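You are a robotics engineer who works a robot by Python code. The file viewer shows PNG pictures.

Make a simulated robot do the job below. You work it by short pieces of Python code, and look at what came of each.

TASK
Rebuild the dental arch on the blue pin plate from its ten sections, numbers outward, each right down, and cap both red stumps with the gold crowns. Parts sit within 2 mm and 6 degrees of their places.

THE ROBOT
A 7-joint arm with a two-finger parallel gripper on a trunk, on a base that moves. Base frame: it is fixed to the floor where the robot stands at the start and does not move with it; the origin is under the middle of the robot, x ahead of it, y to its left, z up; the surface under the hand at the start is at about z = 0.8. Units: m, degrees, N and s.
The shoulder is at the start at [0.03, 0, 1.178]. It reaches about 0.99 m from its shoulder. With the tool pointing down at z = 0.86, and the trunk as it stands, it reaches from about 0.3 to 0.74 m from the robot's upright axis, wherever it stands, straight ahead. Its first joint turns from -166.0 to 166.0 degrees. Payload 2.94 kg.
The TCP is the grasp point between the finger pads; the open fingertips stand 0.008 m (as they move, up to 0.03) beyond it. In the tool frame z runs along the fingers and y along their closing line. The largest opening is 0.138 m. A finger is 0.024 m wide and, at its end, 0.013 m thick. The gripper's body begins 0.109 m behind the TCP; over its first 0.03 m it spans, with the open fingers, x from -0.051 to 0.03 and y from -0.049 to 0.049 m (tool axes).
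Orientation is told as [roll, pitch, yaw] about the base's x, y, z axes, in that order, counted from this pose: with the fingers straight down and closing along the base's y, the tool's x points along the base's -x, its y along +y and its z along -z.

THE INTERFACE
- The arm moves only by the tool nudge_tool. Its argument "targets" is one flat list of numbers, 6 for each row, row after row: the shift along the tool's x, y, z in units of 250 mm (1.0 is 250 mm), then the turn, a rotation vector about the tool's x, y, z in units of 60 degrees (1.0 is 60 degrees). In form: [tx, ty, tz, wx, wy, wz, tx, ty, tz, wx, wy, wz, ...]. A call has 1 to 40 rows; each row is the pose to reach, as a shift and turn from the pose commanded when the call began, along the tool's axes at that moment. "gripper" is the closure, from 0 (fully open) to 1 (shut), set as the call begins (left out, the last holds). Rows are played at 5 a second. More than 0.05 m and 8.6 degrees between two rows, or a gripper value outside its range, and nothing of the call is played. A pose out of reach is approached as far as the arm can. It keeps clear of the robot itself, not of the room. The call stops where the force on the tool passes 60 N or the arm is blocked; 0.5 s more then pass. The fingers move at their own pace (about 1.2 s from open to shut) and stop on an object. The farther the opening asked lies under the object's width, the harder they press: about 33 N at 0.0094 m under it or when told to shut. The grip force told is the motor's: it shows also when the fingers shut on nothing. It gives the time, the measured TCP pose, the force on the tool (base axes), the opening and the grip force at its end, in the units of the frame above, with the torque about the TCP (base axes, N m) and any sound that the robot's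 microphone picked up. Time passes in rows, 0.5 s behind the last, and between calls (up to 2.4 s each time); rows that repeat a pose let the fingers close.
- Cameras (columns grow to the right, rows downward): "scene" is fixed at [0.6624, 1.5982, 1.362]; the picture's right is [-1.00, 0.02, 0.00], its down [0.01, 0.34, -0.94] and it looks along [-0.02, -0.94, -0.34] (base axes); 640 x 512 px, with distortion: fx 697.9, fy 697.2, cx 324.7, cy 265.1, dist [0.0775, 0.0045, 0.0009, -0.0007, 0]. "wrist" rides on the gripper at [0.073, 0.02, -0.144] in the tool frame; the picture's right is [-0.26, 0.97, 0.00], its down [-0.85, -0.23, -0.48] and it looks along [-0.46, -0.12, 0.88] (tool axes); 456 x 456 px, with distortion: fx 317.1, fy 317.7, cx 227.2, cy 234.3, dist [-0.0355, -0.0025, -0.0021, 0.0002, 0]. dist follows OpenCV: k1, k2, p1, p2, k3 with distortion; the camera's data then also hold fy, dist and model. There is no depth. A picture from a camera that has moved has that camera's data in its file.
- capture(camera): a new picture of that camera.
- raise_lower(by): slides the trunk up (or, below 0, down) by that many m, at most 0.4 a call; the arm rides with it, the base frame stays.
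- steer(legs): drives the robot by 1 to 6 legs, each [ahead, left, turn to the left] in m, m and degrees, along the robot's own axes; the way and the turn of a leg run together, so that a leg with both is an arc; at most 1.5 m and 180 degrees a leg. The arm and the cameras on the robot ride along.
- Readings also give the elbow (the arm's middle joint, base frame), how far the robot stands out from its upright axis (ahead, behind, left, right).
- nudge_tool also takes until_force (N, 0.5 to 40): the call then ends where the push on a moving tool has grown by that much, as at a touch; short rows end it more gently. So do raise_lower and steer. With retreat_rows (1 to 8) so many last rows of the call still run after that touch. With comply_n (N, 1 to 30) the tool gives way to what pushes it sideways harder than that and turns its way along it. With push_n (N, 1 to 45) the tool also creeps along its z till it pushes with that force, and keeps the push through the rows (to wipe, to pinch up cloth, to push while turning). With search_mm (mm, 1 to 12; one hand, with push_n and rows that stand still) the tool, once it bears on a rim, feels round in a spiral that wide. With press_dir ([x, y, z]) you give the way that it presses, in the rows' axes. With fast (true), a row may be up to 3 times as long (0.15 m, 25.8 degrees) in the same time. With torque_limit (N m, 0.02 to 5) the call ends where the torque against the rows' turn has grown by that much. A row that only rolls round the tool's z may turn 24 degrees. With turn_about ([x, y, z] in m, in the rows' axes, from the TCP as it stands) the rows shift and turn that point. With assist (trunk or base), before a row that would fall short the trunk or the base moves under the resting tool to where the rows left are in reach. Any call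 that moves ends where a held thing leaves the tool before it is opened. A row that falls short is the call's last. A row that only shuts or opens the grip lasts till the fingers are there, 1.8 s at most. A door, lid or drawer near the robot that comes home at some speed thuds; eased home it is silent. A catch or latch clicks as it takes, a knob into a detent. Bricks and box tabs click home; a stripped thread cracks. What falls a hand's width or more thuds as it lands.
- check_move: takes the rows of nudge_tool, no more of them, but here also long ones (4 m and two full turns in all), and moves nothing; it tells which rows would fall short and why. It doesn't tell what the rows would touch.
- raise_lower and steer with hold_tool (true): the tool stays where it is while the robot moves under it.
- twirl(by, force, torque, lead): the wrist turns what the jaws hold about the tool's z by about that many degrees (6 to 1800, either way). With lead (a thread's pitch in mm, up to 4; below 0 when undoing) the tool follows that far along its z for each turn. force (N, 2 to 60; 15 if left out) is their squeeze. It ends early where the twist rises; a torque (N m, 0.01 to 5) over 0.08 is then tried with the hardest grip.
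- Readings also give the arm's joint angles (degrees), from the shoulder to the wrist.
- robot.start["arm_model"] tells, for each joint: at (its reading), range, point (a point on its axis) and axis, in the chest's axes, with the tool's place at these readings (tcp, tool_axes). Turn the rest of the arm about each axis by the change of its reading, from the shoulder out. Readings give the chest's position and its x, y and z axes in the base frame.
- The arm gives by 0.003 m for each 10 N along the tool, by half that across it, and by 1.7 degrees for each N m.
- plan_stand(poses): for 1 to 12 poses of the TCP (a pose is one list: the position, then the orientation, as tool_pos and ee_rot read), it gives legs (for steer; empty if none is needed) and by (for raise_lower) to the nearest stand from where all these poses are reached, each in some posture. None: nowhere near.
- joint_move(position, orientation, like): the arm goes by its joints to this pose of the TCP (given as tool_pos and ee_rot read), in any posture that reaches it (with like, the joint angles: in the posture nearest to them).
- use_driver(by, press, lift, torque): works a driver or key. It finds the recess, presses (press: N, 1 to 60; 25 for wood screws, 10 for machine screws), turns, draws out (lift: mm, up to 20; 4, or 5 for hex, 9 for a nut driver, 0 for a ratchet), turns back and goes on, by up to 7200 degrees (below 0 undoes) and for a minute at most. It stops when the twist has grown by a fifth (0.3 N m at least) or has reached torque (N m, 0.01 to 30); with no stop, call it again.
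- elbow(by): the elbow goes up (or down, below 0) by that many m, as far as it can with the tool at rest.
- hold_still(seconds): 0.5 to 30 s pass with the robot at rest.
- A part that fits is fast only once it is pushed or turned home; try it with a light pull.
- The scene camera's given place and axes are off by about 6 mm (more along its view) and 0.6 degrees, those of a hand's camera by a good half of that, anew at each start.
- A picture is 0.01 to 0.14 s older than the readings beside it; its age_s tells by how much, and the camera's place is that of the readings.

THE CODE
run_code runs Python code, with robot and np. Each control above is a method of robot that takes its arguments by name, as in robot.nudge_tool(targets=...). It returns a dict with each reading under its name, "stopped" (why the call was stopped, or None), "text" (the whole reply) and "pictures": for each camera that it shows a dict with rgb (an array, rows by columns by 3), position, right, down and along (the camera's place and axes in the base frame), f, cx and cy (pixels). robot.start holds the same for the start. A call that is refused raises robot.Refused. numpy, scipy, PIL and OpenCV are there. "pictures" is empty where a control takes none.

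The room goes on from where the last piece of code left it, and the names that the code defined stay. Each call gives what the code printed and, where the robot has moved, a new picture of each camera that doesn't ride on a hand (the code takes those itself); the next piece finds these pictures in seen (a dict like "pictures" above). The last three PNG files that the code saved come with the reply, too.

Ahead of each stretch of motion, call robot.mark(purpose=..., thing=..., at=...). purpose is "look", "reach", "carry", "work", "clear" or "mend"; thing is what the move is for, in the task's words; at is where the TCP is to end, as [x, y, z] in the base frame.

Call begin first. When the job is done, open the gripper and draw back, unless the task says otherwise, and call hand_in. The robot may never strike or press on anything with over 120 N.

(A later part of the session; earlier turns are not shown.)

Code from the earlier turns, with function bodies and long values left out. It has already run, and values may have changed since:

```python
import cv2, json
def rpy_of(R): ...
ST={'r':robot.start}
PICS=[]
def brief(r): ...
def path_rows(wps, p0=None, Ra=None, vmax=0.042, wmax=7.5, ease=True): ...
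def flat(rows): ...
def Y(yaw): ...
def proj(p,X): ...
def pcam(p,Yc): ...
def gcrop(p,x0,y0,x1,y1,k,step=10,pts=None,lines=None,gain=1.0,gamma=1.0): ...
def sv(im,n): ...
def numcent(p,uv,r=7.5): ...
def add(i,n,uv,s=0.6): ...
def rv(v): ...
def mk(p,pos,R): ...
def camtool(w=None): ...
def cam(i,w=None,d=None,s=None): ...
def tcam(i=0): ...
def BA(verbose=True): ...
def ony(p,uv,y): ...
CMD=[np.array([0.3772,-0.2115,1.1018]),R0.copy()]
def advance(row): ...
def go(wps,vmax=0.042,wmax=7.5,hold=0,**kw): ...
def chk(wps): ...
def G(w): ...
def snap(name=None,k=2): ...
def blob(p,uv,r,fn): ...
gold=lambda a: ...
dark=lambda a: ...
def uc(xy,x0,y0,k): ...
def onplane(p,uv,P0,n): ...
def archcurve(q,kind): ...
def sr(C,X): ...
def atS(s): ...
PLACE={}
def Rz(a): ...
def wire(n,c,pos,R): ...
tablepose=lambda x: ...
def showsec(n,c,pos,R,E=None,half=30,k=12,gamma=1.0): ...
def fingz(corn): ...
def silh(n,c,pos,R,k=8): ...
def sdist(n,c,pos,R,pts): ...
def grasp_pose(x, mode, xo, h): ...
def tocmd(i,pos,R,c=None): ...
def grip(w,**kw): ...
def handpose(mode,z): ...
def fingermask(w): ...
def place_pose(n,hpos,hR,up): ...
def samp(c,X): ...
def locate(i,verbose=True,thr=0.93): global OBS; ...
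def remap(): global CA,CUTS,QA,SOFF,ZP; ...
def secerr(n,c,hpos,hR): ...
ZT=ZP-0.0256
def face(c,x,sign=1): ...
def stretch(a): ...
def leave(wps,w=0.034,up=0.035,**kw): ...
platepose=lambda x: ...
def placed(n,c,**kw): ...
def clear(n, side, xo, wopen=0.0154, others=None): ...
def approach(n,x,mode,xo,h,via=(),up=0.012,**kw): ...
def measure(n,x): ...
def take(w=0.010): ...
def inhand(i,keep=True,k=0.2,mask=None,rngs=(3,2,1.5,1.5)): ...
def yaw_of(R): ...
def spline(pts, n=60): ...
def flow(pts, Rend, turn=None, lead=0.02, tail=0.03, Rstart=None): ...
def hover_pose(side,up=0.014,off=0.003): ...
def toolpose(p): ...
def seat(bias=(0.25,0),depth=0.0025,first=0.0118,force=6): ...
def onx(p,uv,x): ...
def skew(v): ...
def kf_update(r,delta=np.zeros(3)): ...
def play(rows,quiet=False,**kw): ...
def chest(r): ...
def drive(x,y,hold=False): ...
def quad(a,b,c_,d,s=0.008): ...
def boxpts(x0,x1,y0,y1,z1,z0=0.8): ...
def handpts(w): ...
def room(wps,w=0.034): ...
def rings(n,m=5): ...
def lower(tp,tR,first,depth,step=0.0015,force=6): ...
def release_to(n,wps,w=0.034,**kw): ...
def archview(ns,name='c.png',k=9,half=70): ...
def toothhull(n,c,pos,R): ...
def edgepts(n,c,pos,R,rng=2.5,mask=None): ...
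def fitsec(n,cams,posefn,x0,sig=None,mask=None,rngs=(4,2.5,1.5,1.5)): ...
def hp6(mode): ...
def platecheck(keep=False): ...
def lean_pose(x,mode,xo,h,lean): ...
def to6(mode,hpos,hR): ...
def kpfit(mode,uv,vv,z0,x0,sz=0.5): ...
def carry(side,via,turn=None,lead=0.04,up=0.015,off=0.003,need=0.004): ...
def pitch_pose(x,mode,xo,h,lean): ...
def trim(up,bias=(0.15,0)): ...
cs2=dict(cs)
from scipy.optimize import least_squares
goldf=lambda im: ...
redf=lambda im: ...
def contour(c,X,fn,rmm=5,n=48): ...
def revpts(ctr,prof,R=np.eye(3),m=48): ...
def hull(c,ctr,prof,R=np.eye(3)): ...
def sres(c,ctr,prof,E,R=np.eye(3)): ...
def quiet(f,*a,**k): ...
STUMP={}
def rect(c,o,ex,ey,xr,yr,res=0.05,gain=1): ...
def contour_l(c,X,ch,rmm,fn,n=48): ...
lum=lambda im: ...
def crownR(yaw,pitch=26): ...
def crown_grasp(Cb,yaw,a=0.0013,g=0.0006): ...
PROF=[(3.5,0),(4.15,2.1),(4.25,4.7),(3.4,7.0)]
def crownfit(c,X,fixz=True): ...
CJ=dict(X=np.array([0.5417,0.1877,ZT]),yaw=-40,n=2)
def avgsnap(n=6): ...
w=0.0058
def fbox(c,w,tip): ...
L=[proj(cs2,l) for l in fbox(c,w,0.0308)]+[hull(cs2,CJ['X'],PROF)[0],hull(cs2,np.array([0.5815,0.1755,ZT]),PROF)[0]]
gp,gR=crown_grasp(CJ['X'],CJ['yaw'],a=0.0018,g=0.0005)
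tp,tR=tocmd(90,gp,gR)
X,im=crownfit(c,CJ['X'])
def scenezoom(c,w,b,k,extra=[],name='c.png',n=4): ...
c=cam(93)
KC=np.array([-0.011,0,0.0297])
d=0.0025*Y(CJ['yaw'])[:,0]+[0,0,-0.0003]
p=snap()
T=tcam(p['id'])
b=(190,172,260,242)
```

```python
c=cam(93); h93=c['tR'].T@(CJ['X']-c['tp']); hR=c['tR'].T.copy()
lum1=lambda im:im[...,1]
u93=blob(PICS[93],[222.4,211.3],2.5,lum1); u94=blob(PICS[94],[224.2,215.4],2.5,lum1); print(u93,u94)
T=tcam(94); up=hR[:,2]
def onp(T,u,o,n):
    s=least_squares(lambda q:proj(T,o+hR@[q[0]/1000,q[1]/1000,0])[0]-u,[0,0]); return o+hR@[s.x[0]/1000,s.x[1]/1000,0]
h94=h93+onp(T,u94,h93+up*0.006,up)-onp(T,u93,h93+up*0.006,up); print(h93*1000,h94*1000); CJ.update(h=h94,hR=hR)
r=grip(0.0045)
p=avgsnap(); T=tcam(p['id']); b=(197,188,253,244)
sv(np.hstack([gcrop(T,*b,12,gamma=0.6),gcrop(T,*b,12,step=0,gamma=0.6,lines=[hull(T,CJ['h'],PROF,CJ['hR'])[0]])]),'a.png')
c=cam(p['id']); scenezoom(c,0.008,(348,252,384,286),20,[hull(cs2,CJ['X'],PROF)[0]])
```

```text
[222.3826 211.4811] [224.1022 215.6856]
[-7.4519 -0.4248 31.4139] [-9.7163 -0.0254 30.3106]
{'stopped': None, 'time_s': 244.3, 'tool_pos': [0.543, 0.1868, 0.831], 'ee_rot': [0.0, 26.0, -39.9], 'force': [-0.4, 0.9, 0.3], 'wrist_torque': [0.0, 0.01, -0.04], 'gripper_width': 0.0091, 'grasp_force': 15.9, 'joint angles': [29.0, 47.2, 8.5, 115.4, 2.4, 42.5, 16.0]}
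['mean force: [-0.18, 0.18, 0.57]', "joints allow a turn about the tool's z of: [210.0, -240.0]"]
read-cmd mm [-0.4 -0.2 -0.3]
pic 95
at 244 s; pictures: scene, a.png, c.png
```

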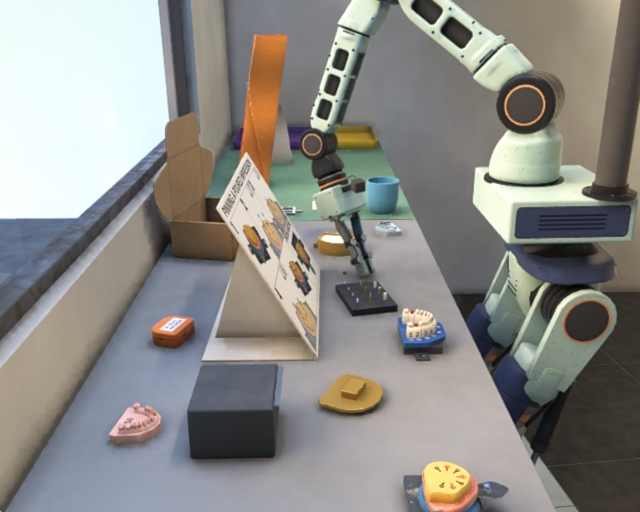

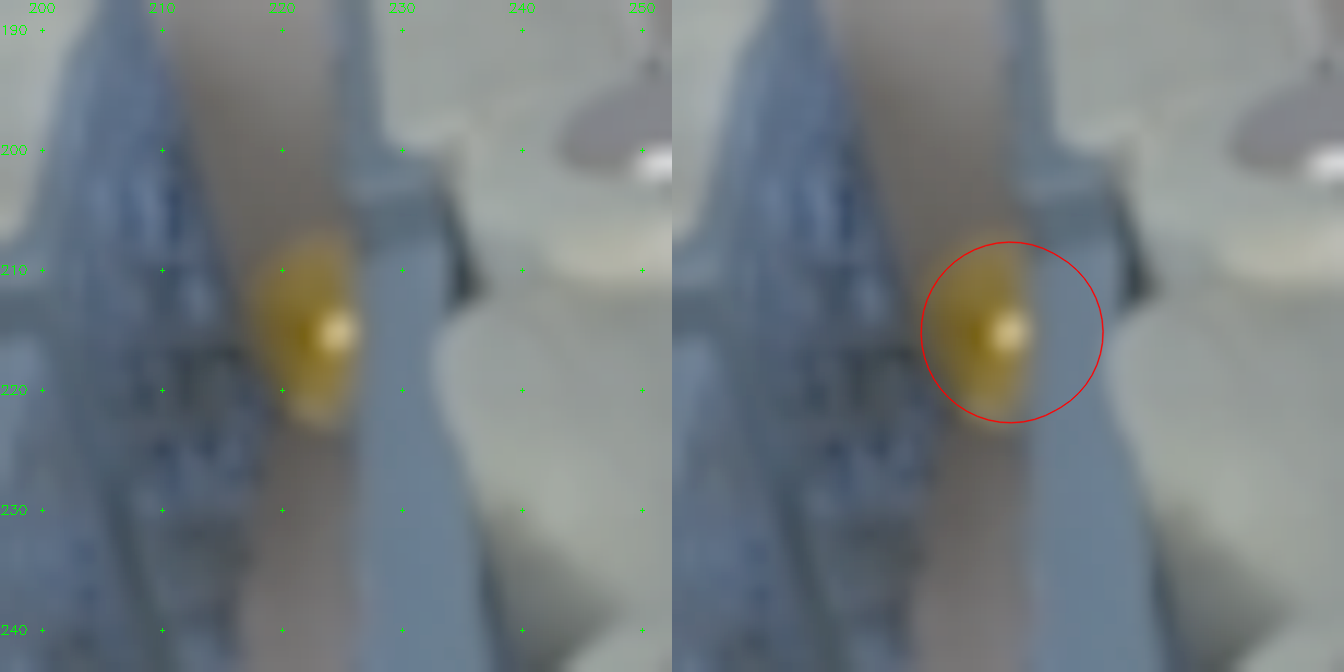

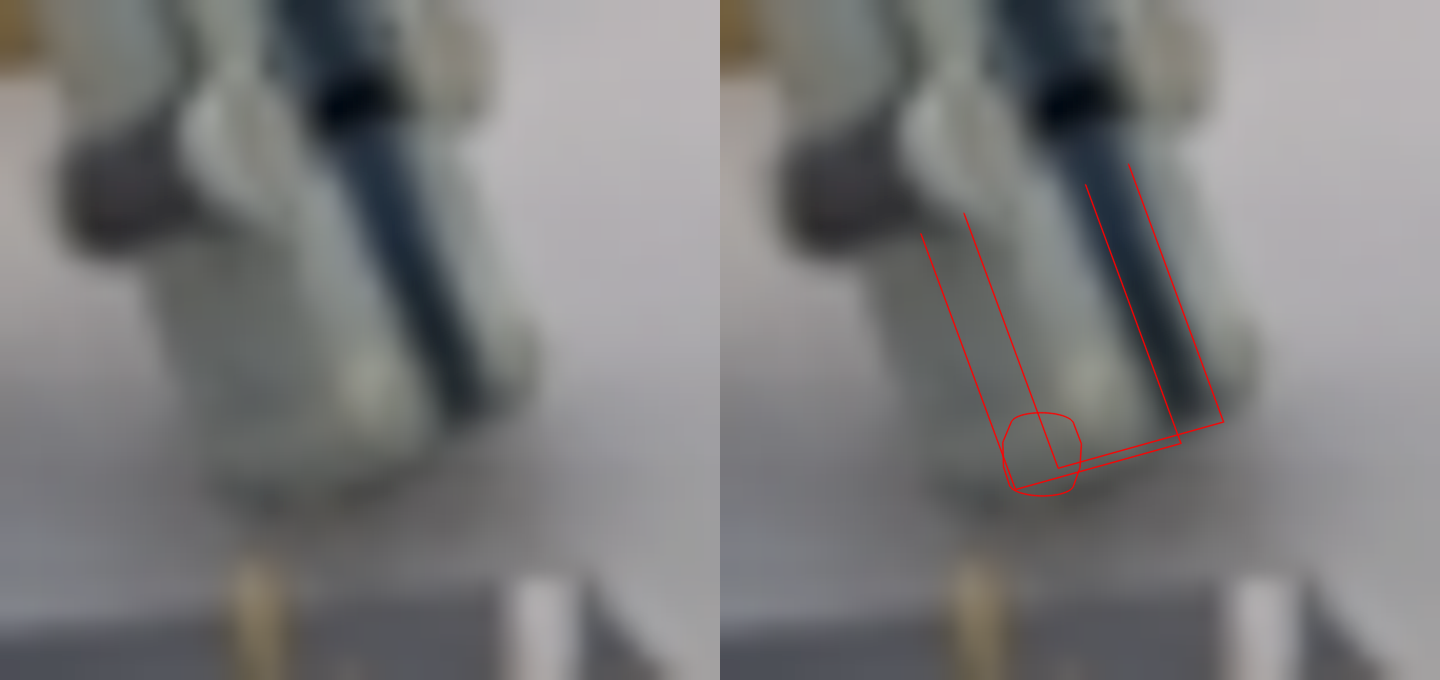

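```python
u95=blob(PICS[95],[224.6,215.1],2.0,lambda im:im[...,0]); print(u95)
CJ['h']=h93+onp(T,u95,h93+up*0.006,up)-onp(T,u93,h93+up*0.006,up); CJ['u']=u95; print(CJ['h']*1000)
ZG=0.8435
for n in (2,9): STUMP[n][2]=ZG
def crown_place(up_):
    n=CJ['n']; R=Rz(PLACE[n][1]+(-90+2.5 if n==2 else 90-2.5)-CJ['yaw'])@CJ['hR'].T
    return STUMP[n]+[0,0,up_]-R@CJ['h'],R
def crowncheck():
    p=avgsnap(3); sv(cv2.resize(p['rgb'],None,fx=2,fy=2,interpolation=cv2.INTER_CUBIC),'b.png'); p['loaded']=np.abs(ST['r']['force']).max()>2
    c=locate(p['id']); CJ['pic']=p['id']; n=CJ['n']
    e=Rz(-PLACE[n][1])@(c['tp']+c['tR']@CJ['h']-STUMP[n])*1000
    print('crown off (out,along,up)',e.round(2),'tilt',np.degrees((c['tR']@CJ['hR'])[:2,2]).round(2),'glint',blob(p,CJ['u'],2.0,lambda im:im[...,0]).round(2),'was',CJ['u'].round(2))
    b=(190,180,260,250); T=tcam(p['id'])
    sv(np.hstack([gcrop(T,*b,10,gamma=0.7),gcrop(T,*b,10,step=0,gamma=0.7,lines=[hull(T,CJ['h'],PROF,CJ['hR'])[0],hull(c,STUMP[n],[(2.9,0),(2.5,4.8)])[0]])]),'a.png')
    return e
pp,pR=crown_place(0.014); print(pp,rpy_of(pR))
wps=flow([CMD[0]+[0,0,0.035],[0.535,0.25,0.90],[0.505,0.43,0.925],pp+[0,-0.004,0.025],pp],pR,lead=0.03)
if room(wps,0.009)>0.015 and 'every row' in chk(wps)['text']:
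    robot.mark(purpose='carry',thing='gold crown',at=crown_place(0)[0].tolist())
    go(wps,vmax=0.036); e=crowncheck()
```

```text
[224.5323 215.2659]
[-9.5616  0.2666 30.3859]
[0.4853 0.5346 0.889 ] [-0.0156 25.9732 13.8667]
clearance {'easel': (0.044, 16, [0.54, 0.19, 0.84]), 'block': (0.025, 2, [0.54, 0.21, 0.88])}
12 rows: every row is in reach
{'stopped': None, 'time_s': 247.4, 'tool_pos': [0.4852, 0.5341, 0.889], 'ee_rot': [0.0, 25.9, 13.9], 'force': [-0.6, -0.1, 0.2], 'wrist_torque': [0.05, 0.0, -0.04], 'gripper_width': 0.0091, 'grasp_force': 15.7, 'joint angles': [-18.5, 45.2, 26.0, 108.9, -8.2, 53.0, 33.9]}
["joints allow a turn about the tool's z of: [200.0, -250.0]"]
read-cmd mm [-0.1 -0.3 -0.2]
pic 96
numbers [(4, np.float64(0.99)), (5, np.float64(0.978))] dp [ 0.63  0.28 -0.15  0.01 -0.02 -0.  ] res px [-0.02 -0.02  0.03  0.03]
crown off (out,along,up) [-0.11 -0.56 13.7 ] tilt [-0.04 -0.01] glint [223.83 215.33] was [224.53 215.27]
at 247 s; pictures: scene, b.png, a.png
```

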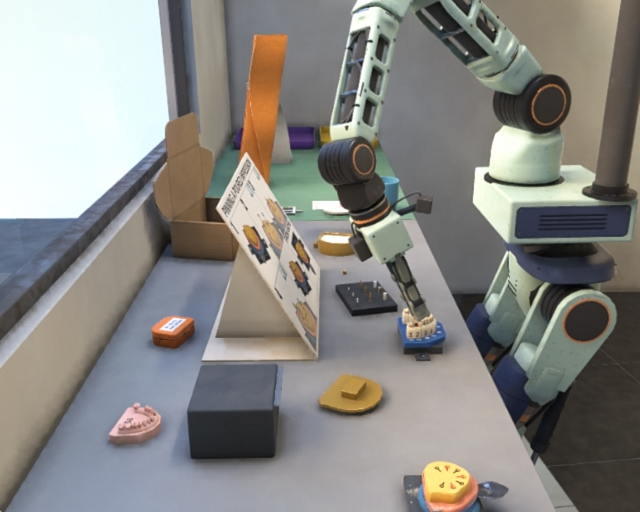

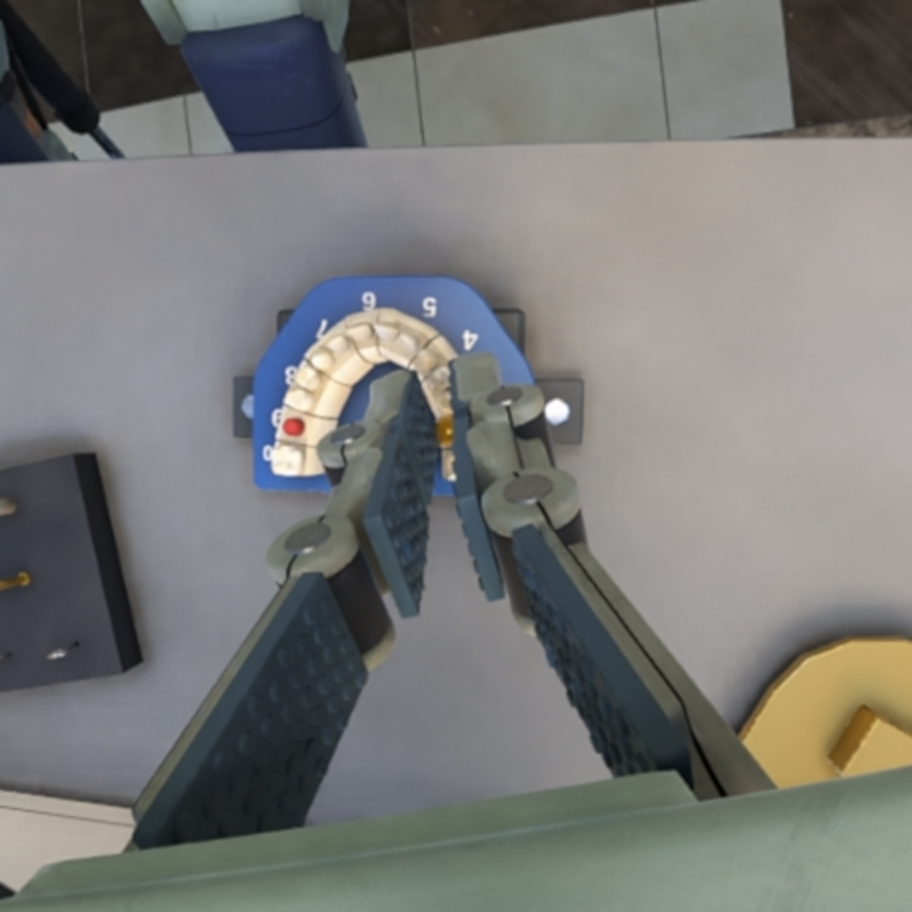

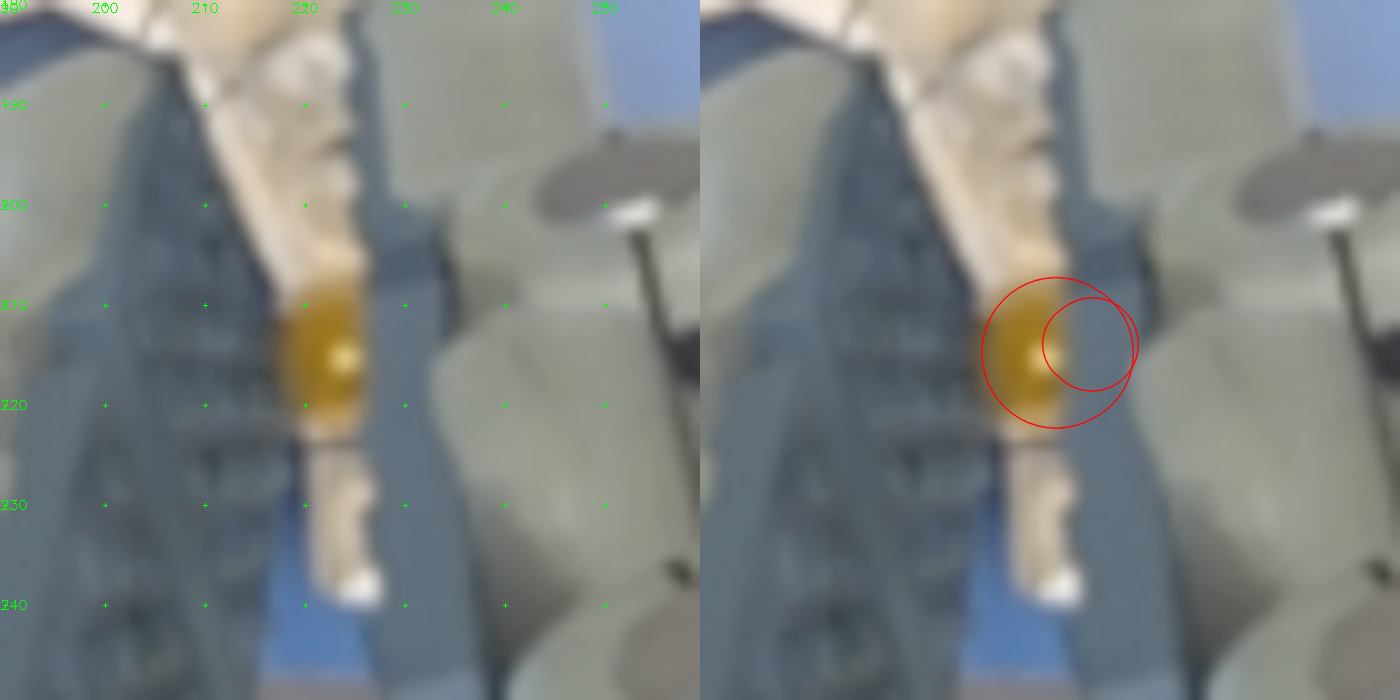

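```python
p=avgsnap(4); c=locate(p['id'])
E=contour_l(c,STUMP[9]+[0,0,0.002],lum,3,redf); SP=[(2.95,-0.5),(2.6,4.8)]
s=least_squares(lambda q:sres(c,STUMP[9]+[q[0]/1000,q[1]/1000,0],SP,E)-q[2],[0,0,0],loss='soft_l1',f_scale=0.3); print('stump9 seen at offset',s.x)
ids=[71,73,74,83,85,86]; uv=[(268.5,151),(267.5,156.5),(269.8,161.7),(260.3,126),None,(262,134.3)]
cs_=[];U=[]
for i,u in zip(ids,uv):
    if u: cs_.append(cam(i)); U.append(blob(PICS[i],u,10,lambda im:im[...,2]))
f=lambda X:np.concatenate([proj(c_,X/1000)[0]-u for c_,u in zip(cs_,U)])
s=least_squares(f,[480,575,803]); print(s.x,s.fun.round(2)); SCREW=s.x/1000
print(proj(c,SCREW),blob(p,proj(c,SCREW)[0],9,lambda im:im[...,2]))
L=[hull(c,STUMP[9],SP)[0]]
for n in range(1,11):
    W=wire(n,c,PLACE[n][0],Rz(PLACE[n][1])); L+=[W[0][1:7],W[1][1:7]]
sv(gcrop(c,120,135,300,255,8,step=0,lines=L,pts=proj(c,SCREW)),'a.png')
```

```text
pic 97
numbers [(4, np.float64(0.99)), (5, np.float64(0.979))] dp [ 0.62  0.28 -0.15  0.01 -0.02 -0.  ] res px [-0.02 -0.02  0.03  0.04]
stump9 seen at offset [ 0.3334 -0.2348 -0.021 ]
[473.6848 565.5935 805.5842] [-0.24 -0.06  0.09 -0.    0.18 -0.02 -0.02  0.01 -0.01  0.06]
[[277.8665 204.8927]] [277.9673 205.2477]
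at 247 s; pictures: a.png
```

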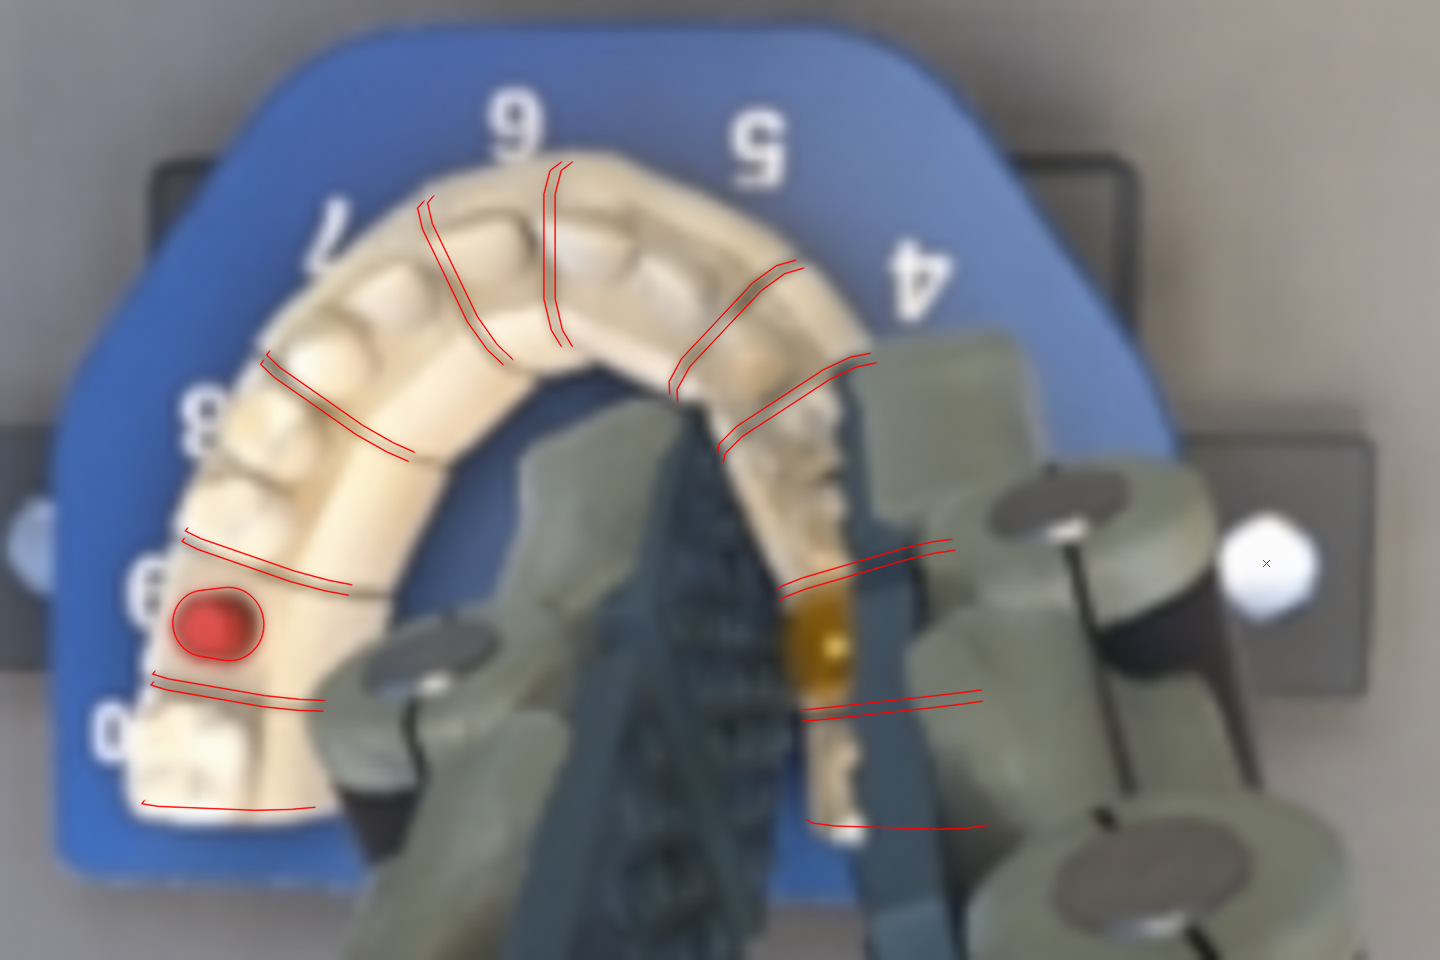

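```python
STUMP[2][0]+=0.00015; STUMP[9][:2]+=[0.0002,-0.0001]
pp,pR=crown_place(0.006); tp,tR=tocmd(97,pp,pR)
r=go([(tp+[0,0,0.004],tR),(tp,tR)],vmax=0.003,until_force=3)
e=crowncheck()
c=cam(CJ['pic']); scenezoom(c,0.009,(400,300,446,346),15,[hull(cs2,c['tp']+c['tR']@CJ['h'],PROF)[0]])
```

```text
{'stopped': None, 'time_s': 248.6, 'tool_pos': [0.4844, 0.5356, 0.8823], 'ee_rot': [0.1, 25.8, 13.7], 'force': [0.0, 0.3, 0.4], 'wrist_torque': [0.01, -0.03, -0.01], 'gripper_width': 0.0091, 'grasp_force': 15.5, 'joint angles': [-18.7, 46.1, 25.7, 109.0, -8.4, 51.9, 33.9]}
["joints allow a turn about the tool's z of: [200.0, -250.0]"]
read-cmd mm [-0.3  0.8  0.4]
pic 98
numbers [(4, np.float64(0.986)), (5, np.float64(0.983))] dp [ 0.76 -0.12 -0.35  0.01 -0.03  0.01] res px [-0.11 -0.09  0.11  0.11]
crown off (out,along,up) [ 0.21 -0.04  6.33] tilt [-0.07 -0.02] glint [223.82 215.34] was [224.53 215.27]
at 249 s; pictures: scene, b.png, a.png, c.png
```

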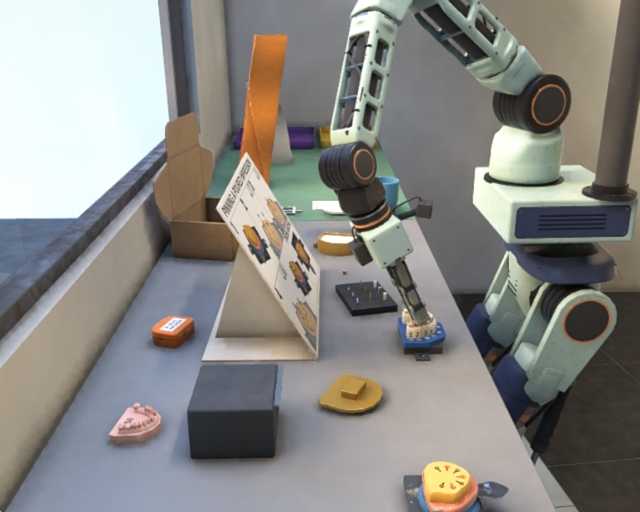

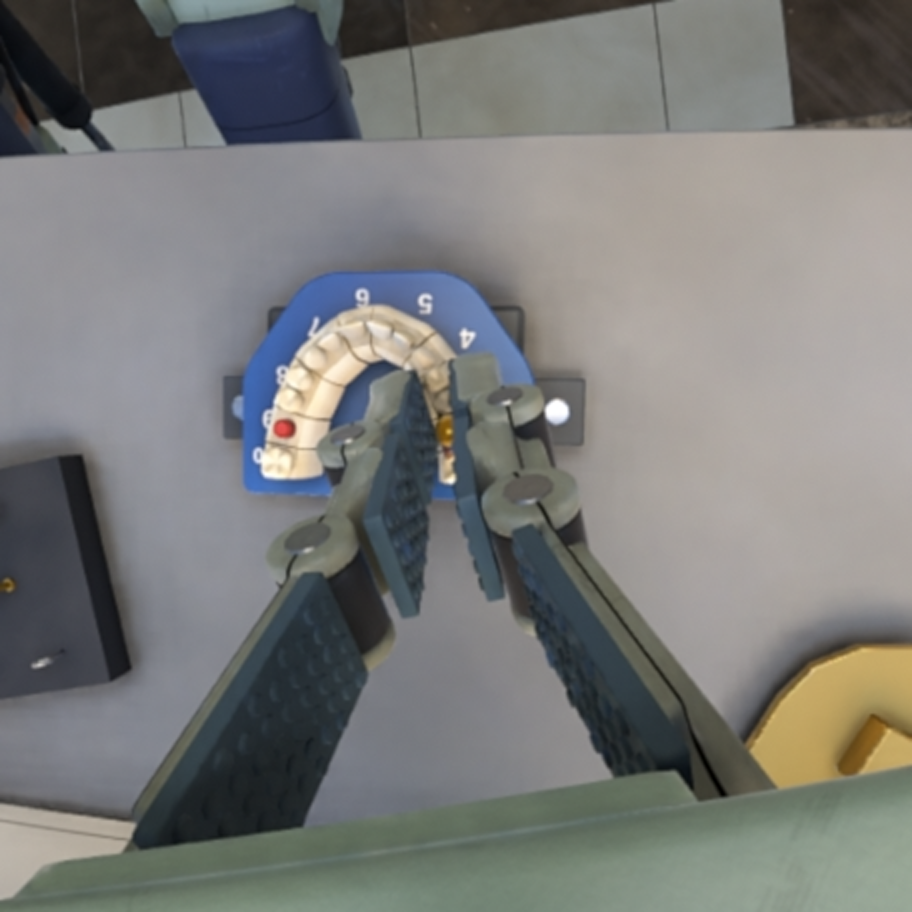

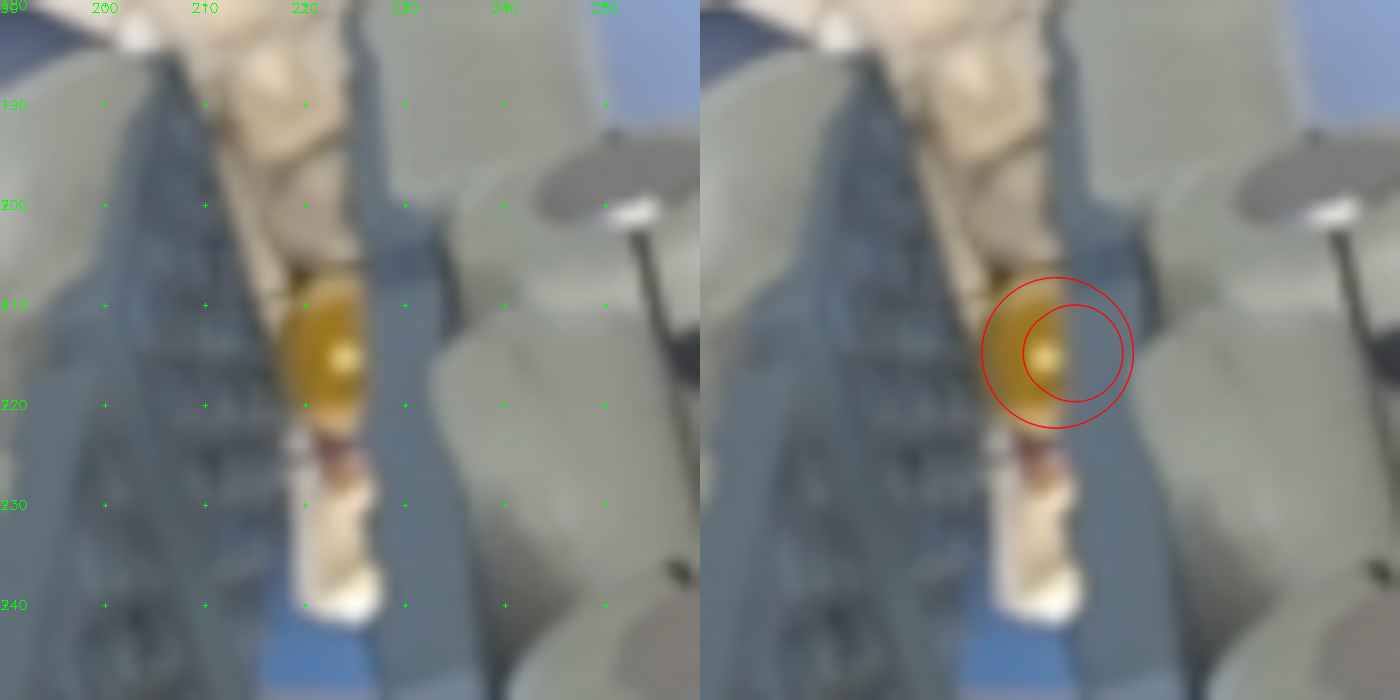

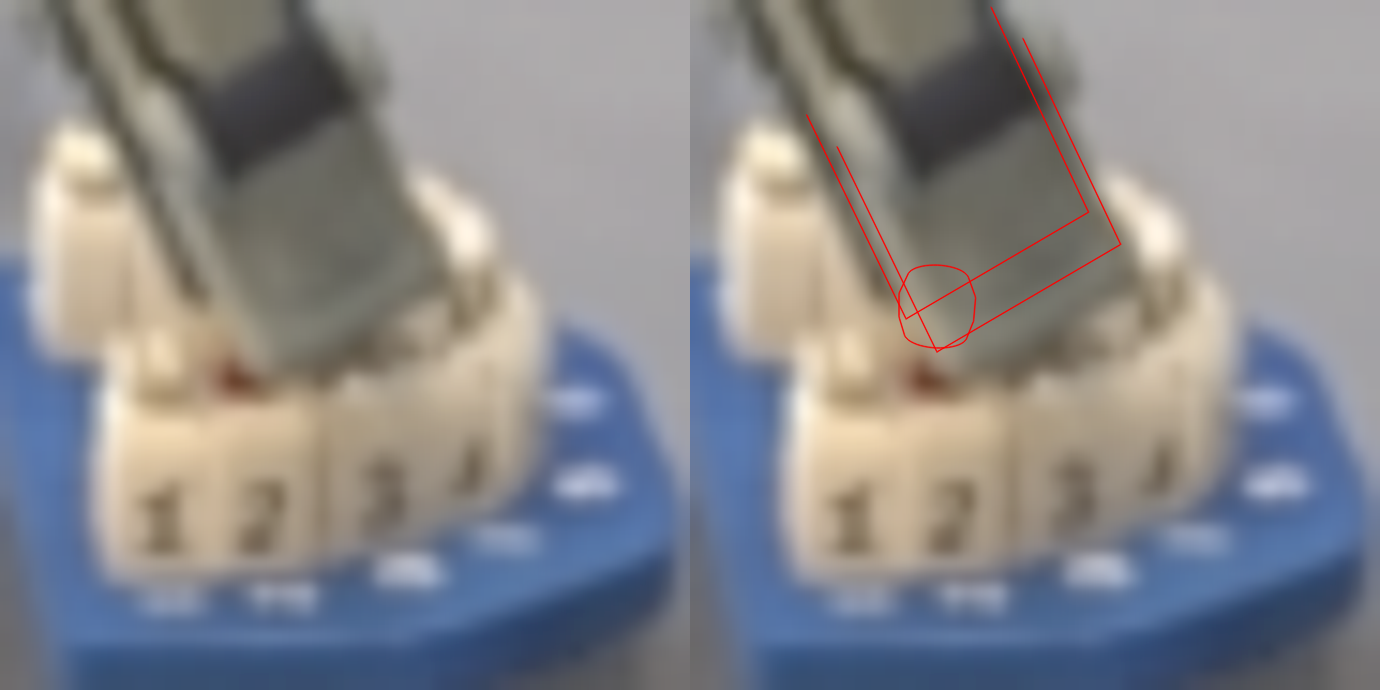

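```python
pp,pR=crown_place(0); tp,tR=tocmd(CJ['pic'],pp,pR)
r=lower(tp,tR,0.005,0.0025,step=0.0012,force=5); print([l for l in r['text'].split('\n') if 'sound' in l or 'click' in l])
e=crowncheck()
c=cam(CJ['pic']); scenezoom(c,0.009,(400,300,446,346),15,[hull(cs2,c['tp']+c['tR']@CJ['h'],PROF)[0]])
```

```text
{'stopped': "stopped in row 9: the force on the tool changed by as much as was asked; the commanded pose now lies on the row's line, as far along as the tool got", 'time_s': 251.0, 'tool_pos': [0.4848, 0.5356, 0.8745], 'ee_rot': [0.1, 25.8, 13.7], 'force': [0.9, -0.4, 0.0], 'wrist_torque': [0.01, 0.04, -0.05], 'gripper_width': 0.0091, 'grasp_force': 15.9, 'joint angles': [-18.9, 46.8, 25.4, 108.7, -8.6, 51.4, 33.9]}
["joints allow a turn about the tool's z of: [200.0, -250.0]", "stopped in row 9: the force on the tool changed by as much as was asked; the commanded pose now lies on the row's line, as far along as the tool got"]
read-cmd mm [0. 0. 0.]
rows 9
above seat mm -1.1
[]
pic 99
numbers [(4, np.float64(0.988)), (5, np.float64(0.986))] dp [ 1.01 -0.18 -0.15 -0.   -0.02 -0.01] res px [-0.06  0.02  0.05 -0.  ]
crown off (out,along,up) [-0.09 -0.32 -0.97] tilt [-0.01  0.  ] glint [223.75 215.38] was [224.53 215.27]
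at 251 s; pictures: scene, b.png, a.png, c.png
```

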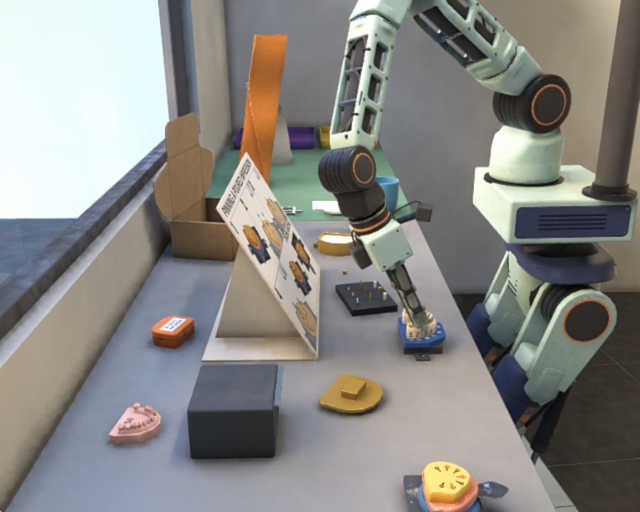

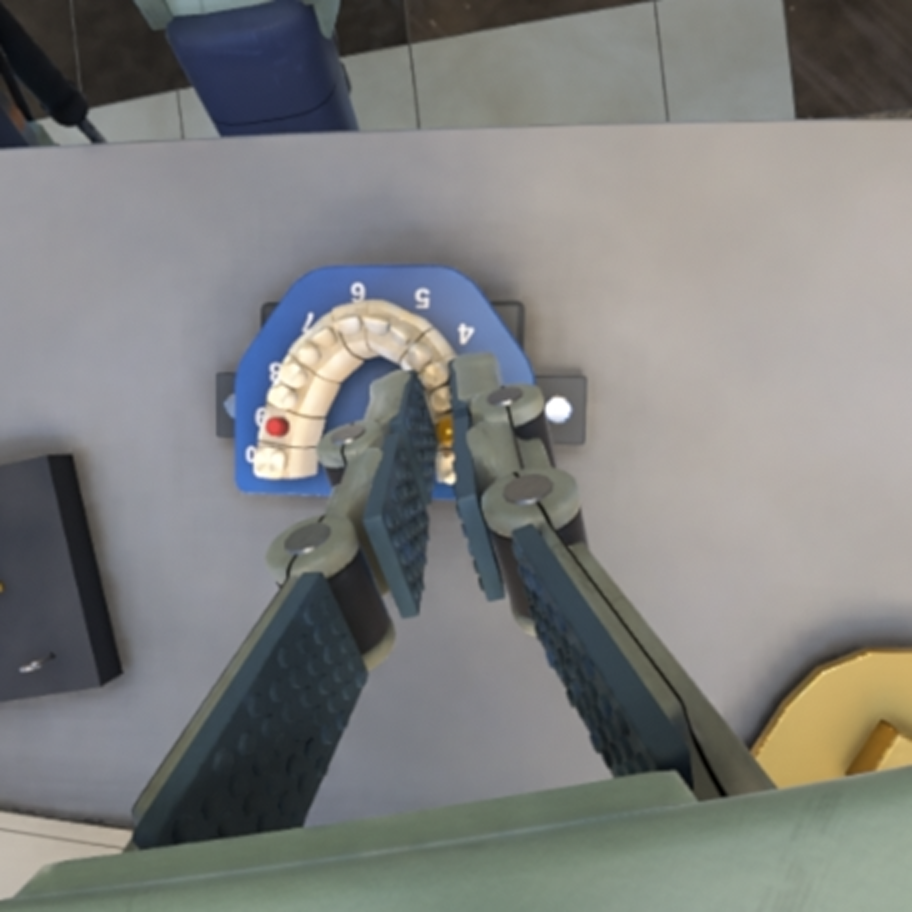

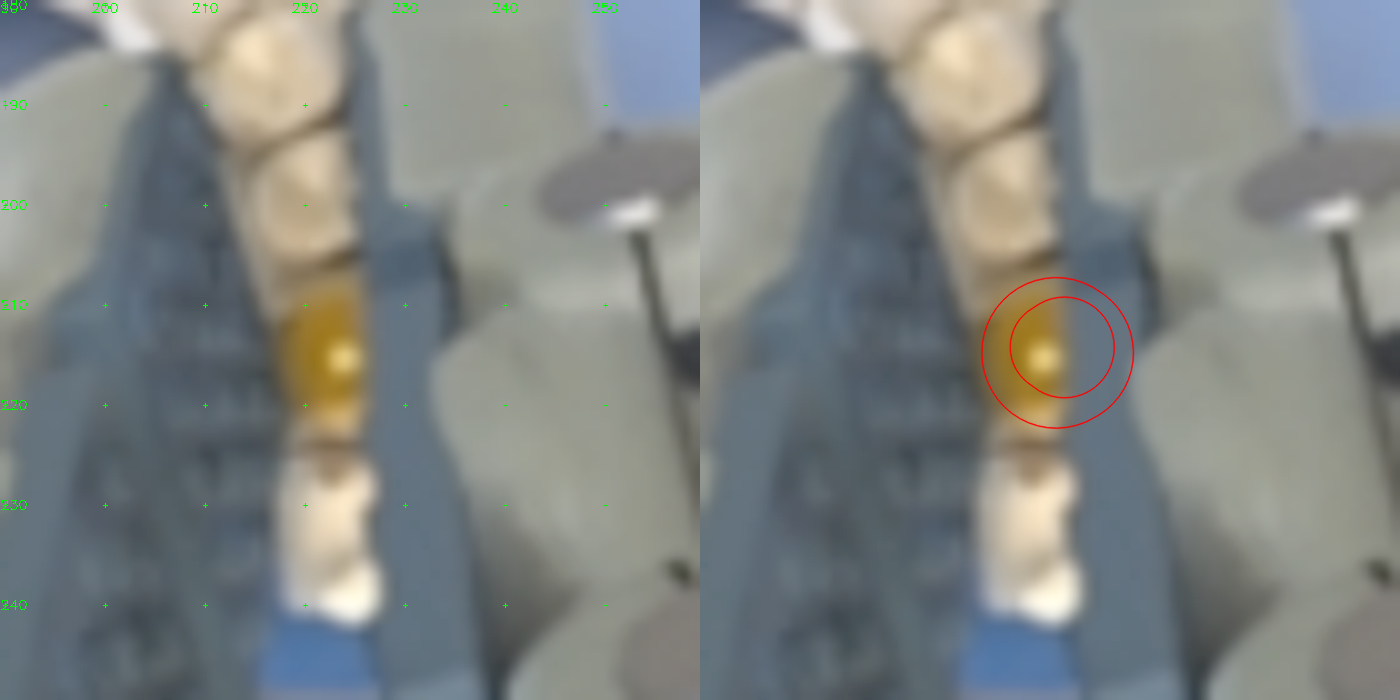

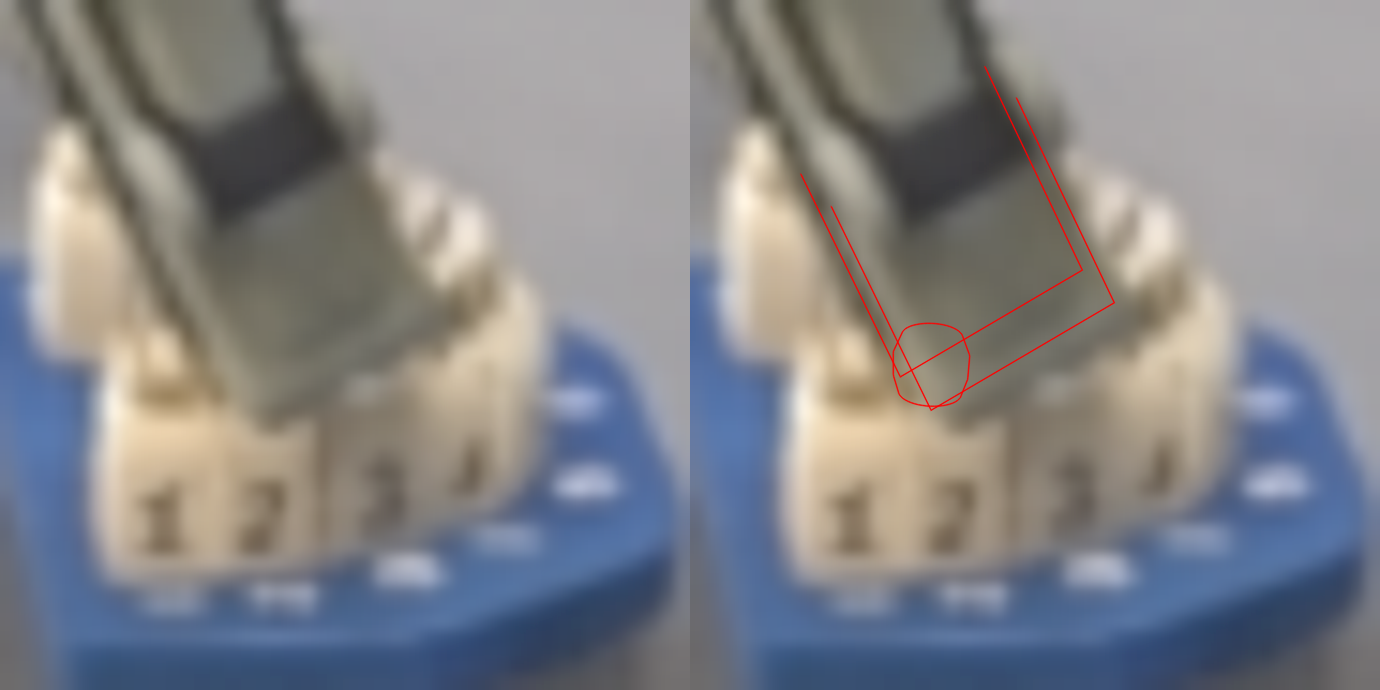

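```python
robot.mark(purpose='clear',thing='gold crown',at=(CMD[0]+[0,0,0.03]).tolist())
r=grip(0.019)
e=crowncheck(); c=cam(CJ['pic']); X,im=crownfit(c,STUMP[2]+[0,0,-0.0007]); sv(im,'c.png'); print((X-STUMP[2])*1000)
```

```text
{'stopped': None, 'time_s': 251.5, 'tool_pos': [0.4847, 0.5355, 0.8745], 'ee_rot': [0.1, 25.8, 13.7], 'force': [0.8, 0.0, -0.7], 'wrist_torque': [0.03, 0.02, -0.03], 'gripper_width': 0.0195, 'grasp_force': 0.1, 'joint angles': [-18.9, 46.8, 25.4, 108.7, -8.6, 51.4, 33.9]}
['mean force: [-0.07, 0.29, 0.16]', "joints allow a turn about the tool's z of: [200.0, -250.0]"]
read-cmd mm [-0.1  0.7 -0.3]
pic 100
numbers [(4, np.float64(0.984)), (5, np.float64(0.981))] dp [ 1.02 -0.41 -0.17 -0.   -0.02 -0.01] res px [-0.09  0.03  0.08 -0.01]
crown off (out,along,up) [-0.15 -0.3  -0.77] tilt [-0.02  0.  ] glint [223.88 215.34] was [224.53 215.27]
crown [481.31 533.49 842.8 ] grow 0.08 rms 0.42 in tool [-9.63  0.08 30.27]
[ 0.4674 -0.2419 -0.7   ]
at 252 s; pictures: scene, b.png, a.png, c.png
```

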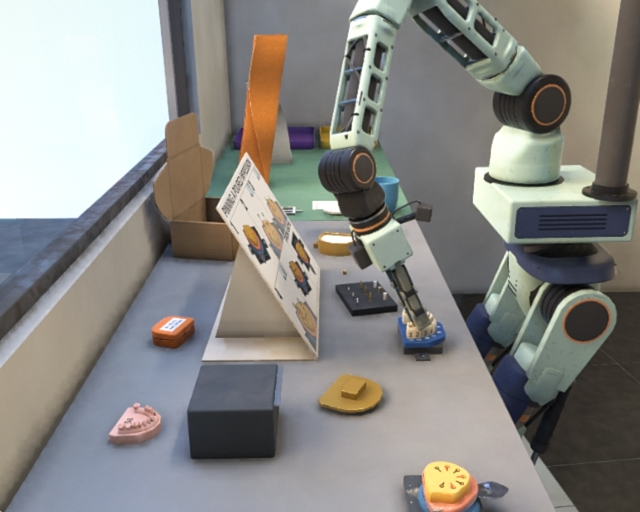

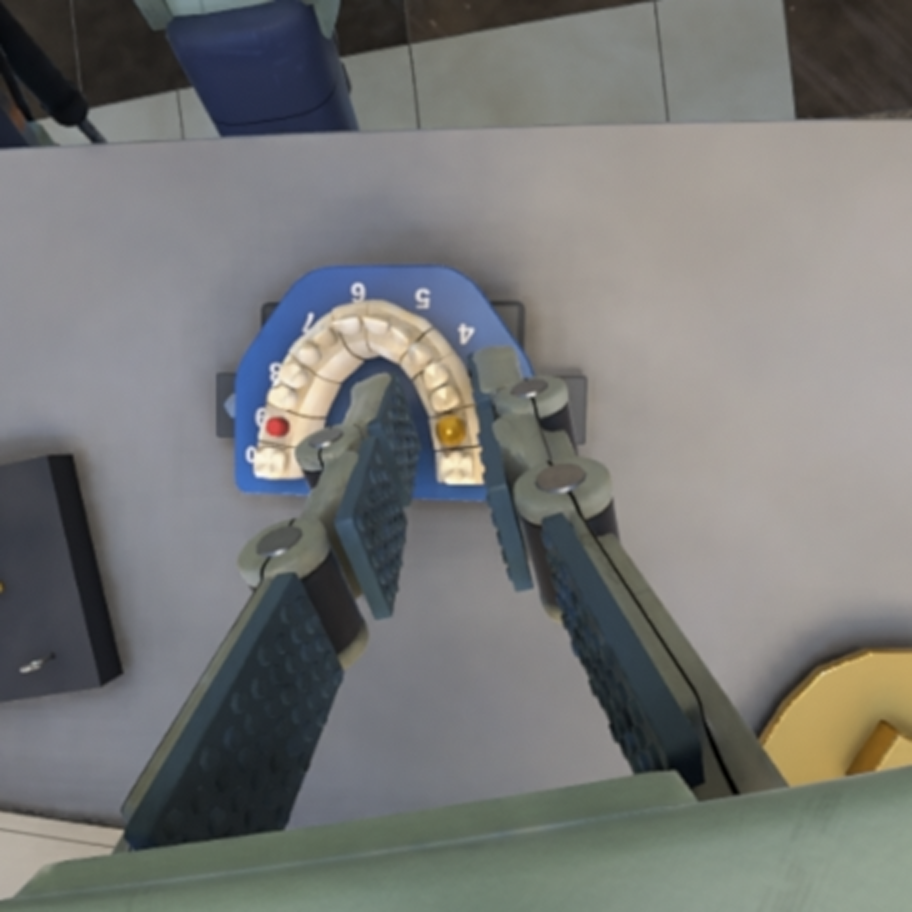

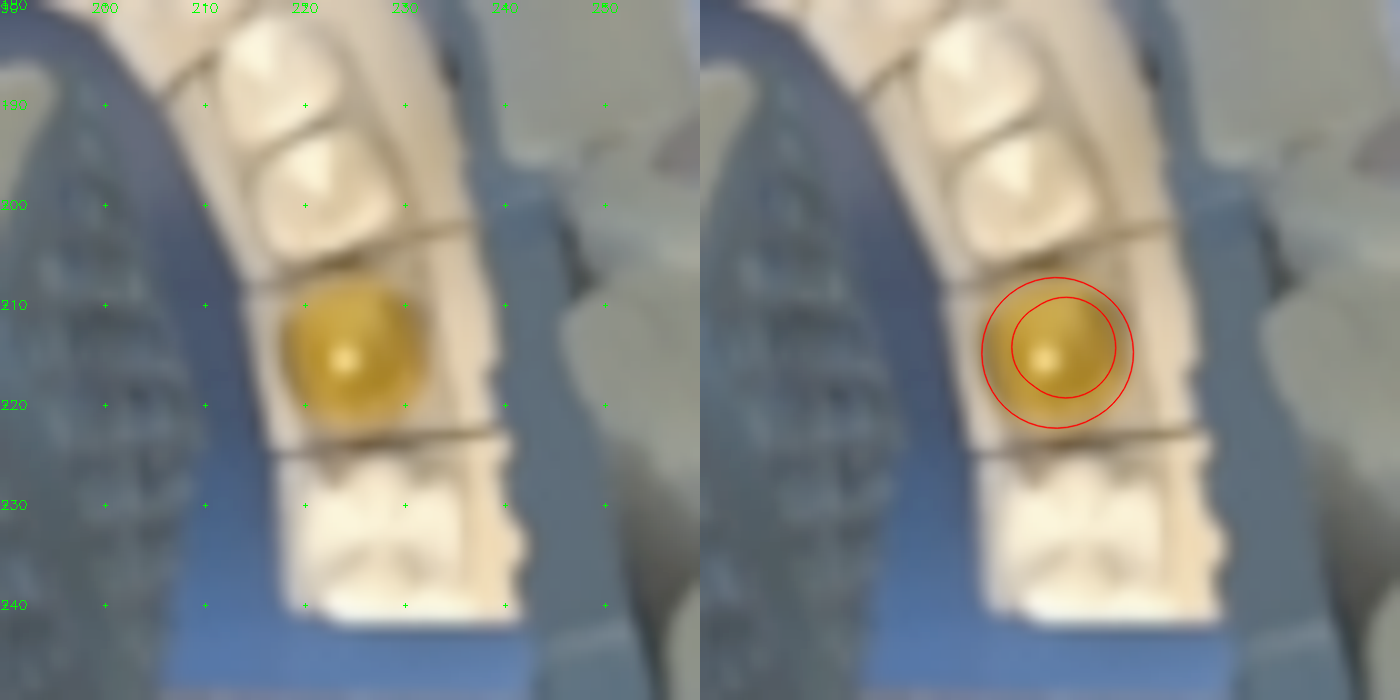

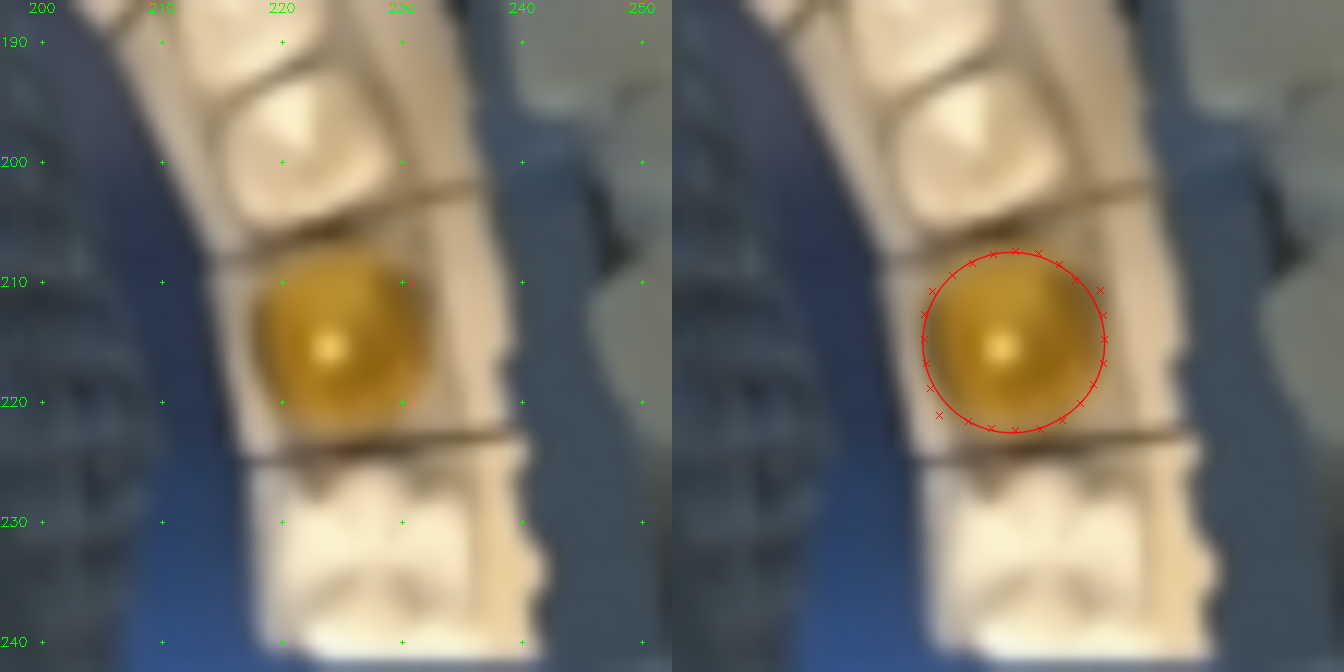

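```python
CJ0=dict(CJ); CJ=dict(X=np.array([0.5815,0.1755,ZT]),yaw=-85,n=9)
HC=np.array([-0.0097,0.0002,0.0305])
gR=crownR(CJ['yaw']); gp=CJ['X']-gR@HC; hv=gp+[0,0,0.013]
s0=CMD[0].copy()
wps=flow([s0+[0,0,0.025],s0+[0.004,-0.02,0.046],[0.53,0.38,0.915],[0.572,0.23,0.895],hv+[0,0.005,0.02],hv],gR,lead=0.035,tail=0.02)
if room(wps,0.02)>0.012 and 'every row' in chk(wps)['text']:
    robot.mark(purpose='reach',thing='gold crown',at=gp.tolist())
    go(wps,vmax=0.036); p=snap('b.png'); X,im=crownfit(cam(p['id']),CJ['X']); sv(im,'a.png')
    scenezoom(cam(p['id']),0.009,(400,300,446,346),15,[hull(cs2,STUMP[2],PROF)[0]])
```

```text
clearance {'block': (0.028, 2, [0.57, 0.22, 0.89]), 'easel': (0.035, 2, [0.58, 0.17, 0.84])}
16 rows: every row is in reach
{'stopped': None, 'time_s': 255.4, 'tool_pos': [0.5798, 0.1712, 0.8442], 'ee_rot': [-0.1, 26.1, -84.6], 'force': [0.3, 0.5, -0.3], 'wrist_torque': [-0.03, -0.03, -0.03], 'gripper_width': 0.0195, 'grasp_force': 0.1, 'joint angles': [38.6, 44.4, 7.9, 118.4, 25.7, 36.5, 29.5]}
["joints allow a turn about the tool's z of: [170.0, -280.0]"]
read-cmd mm [-1.5  0.3 -0. ]
pic 101
crown [582.85 175.98 799.18] grow 0.07 rms 0.22 in tool [-15.3    2.28  42.29]
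at 255 s; pictures: scene, b.png, a.png, c.png
```

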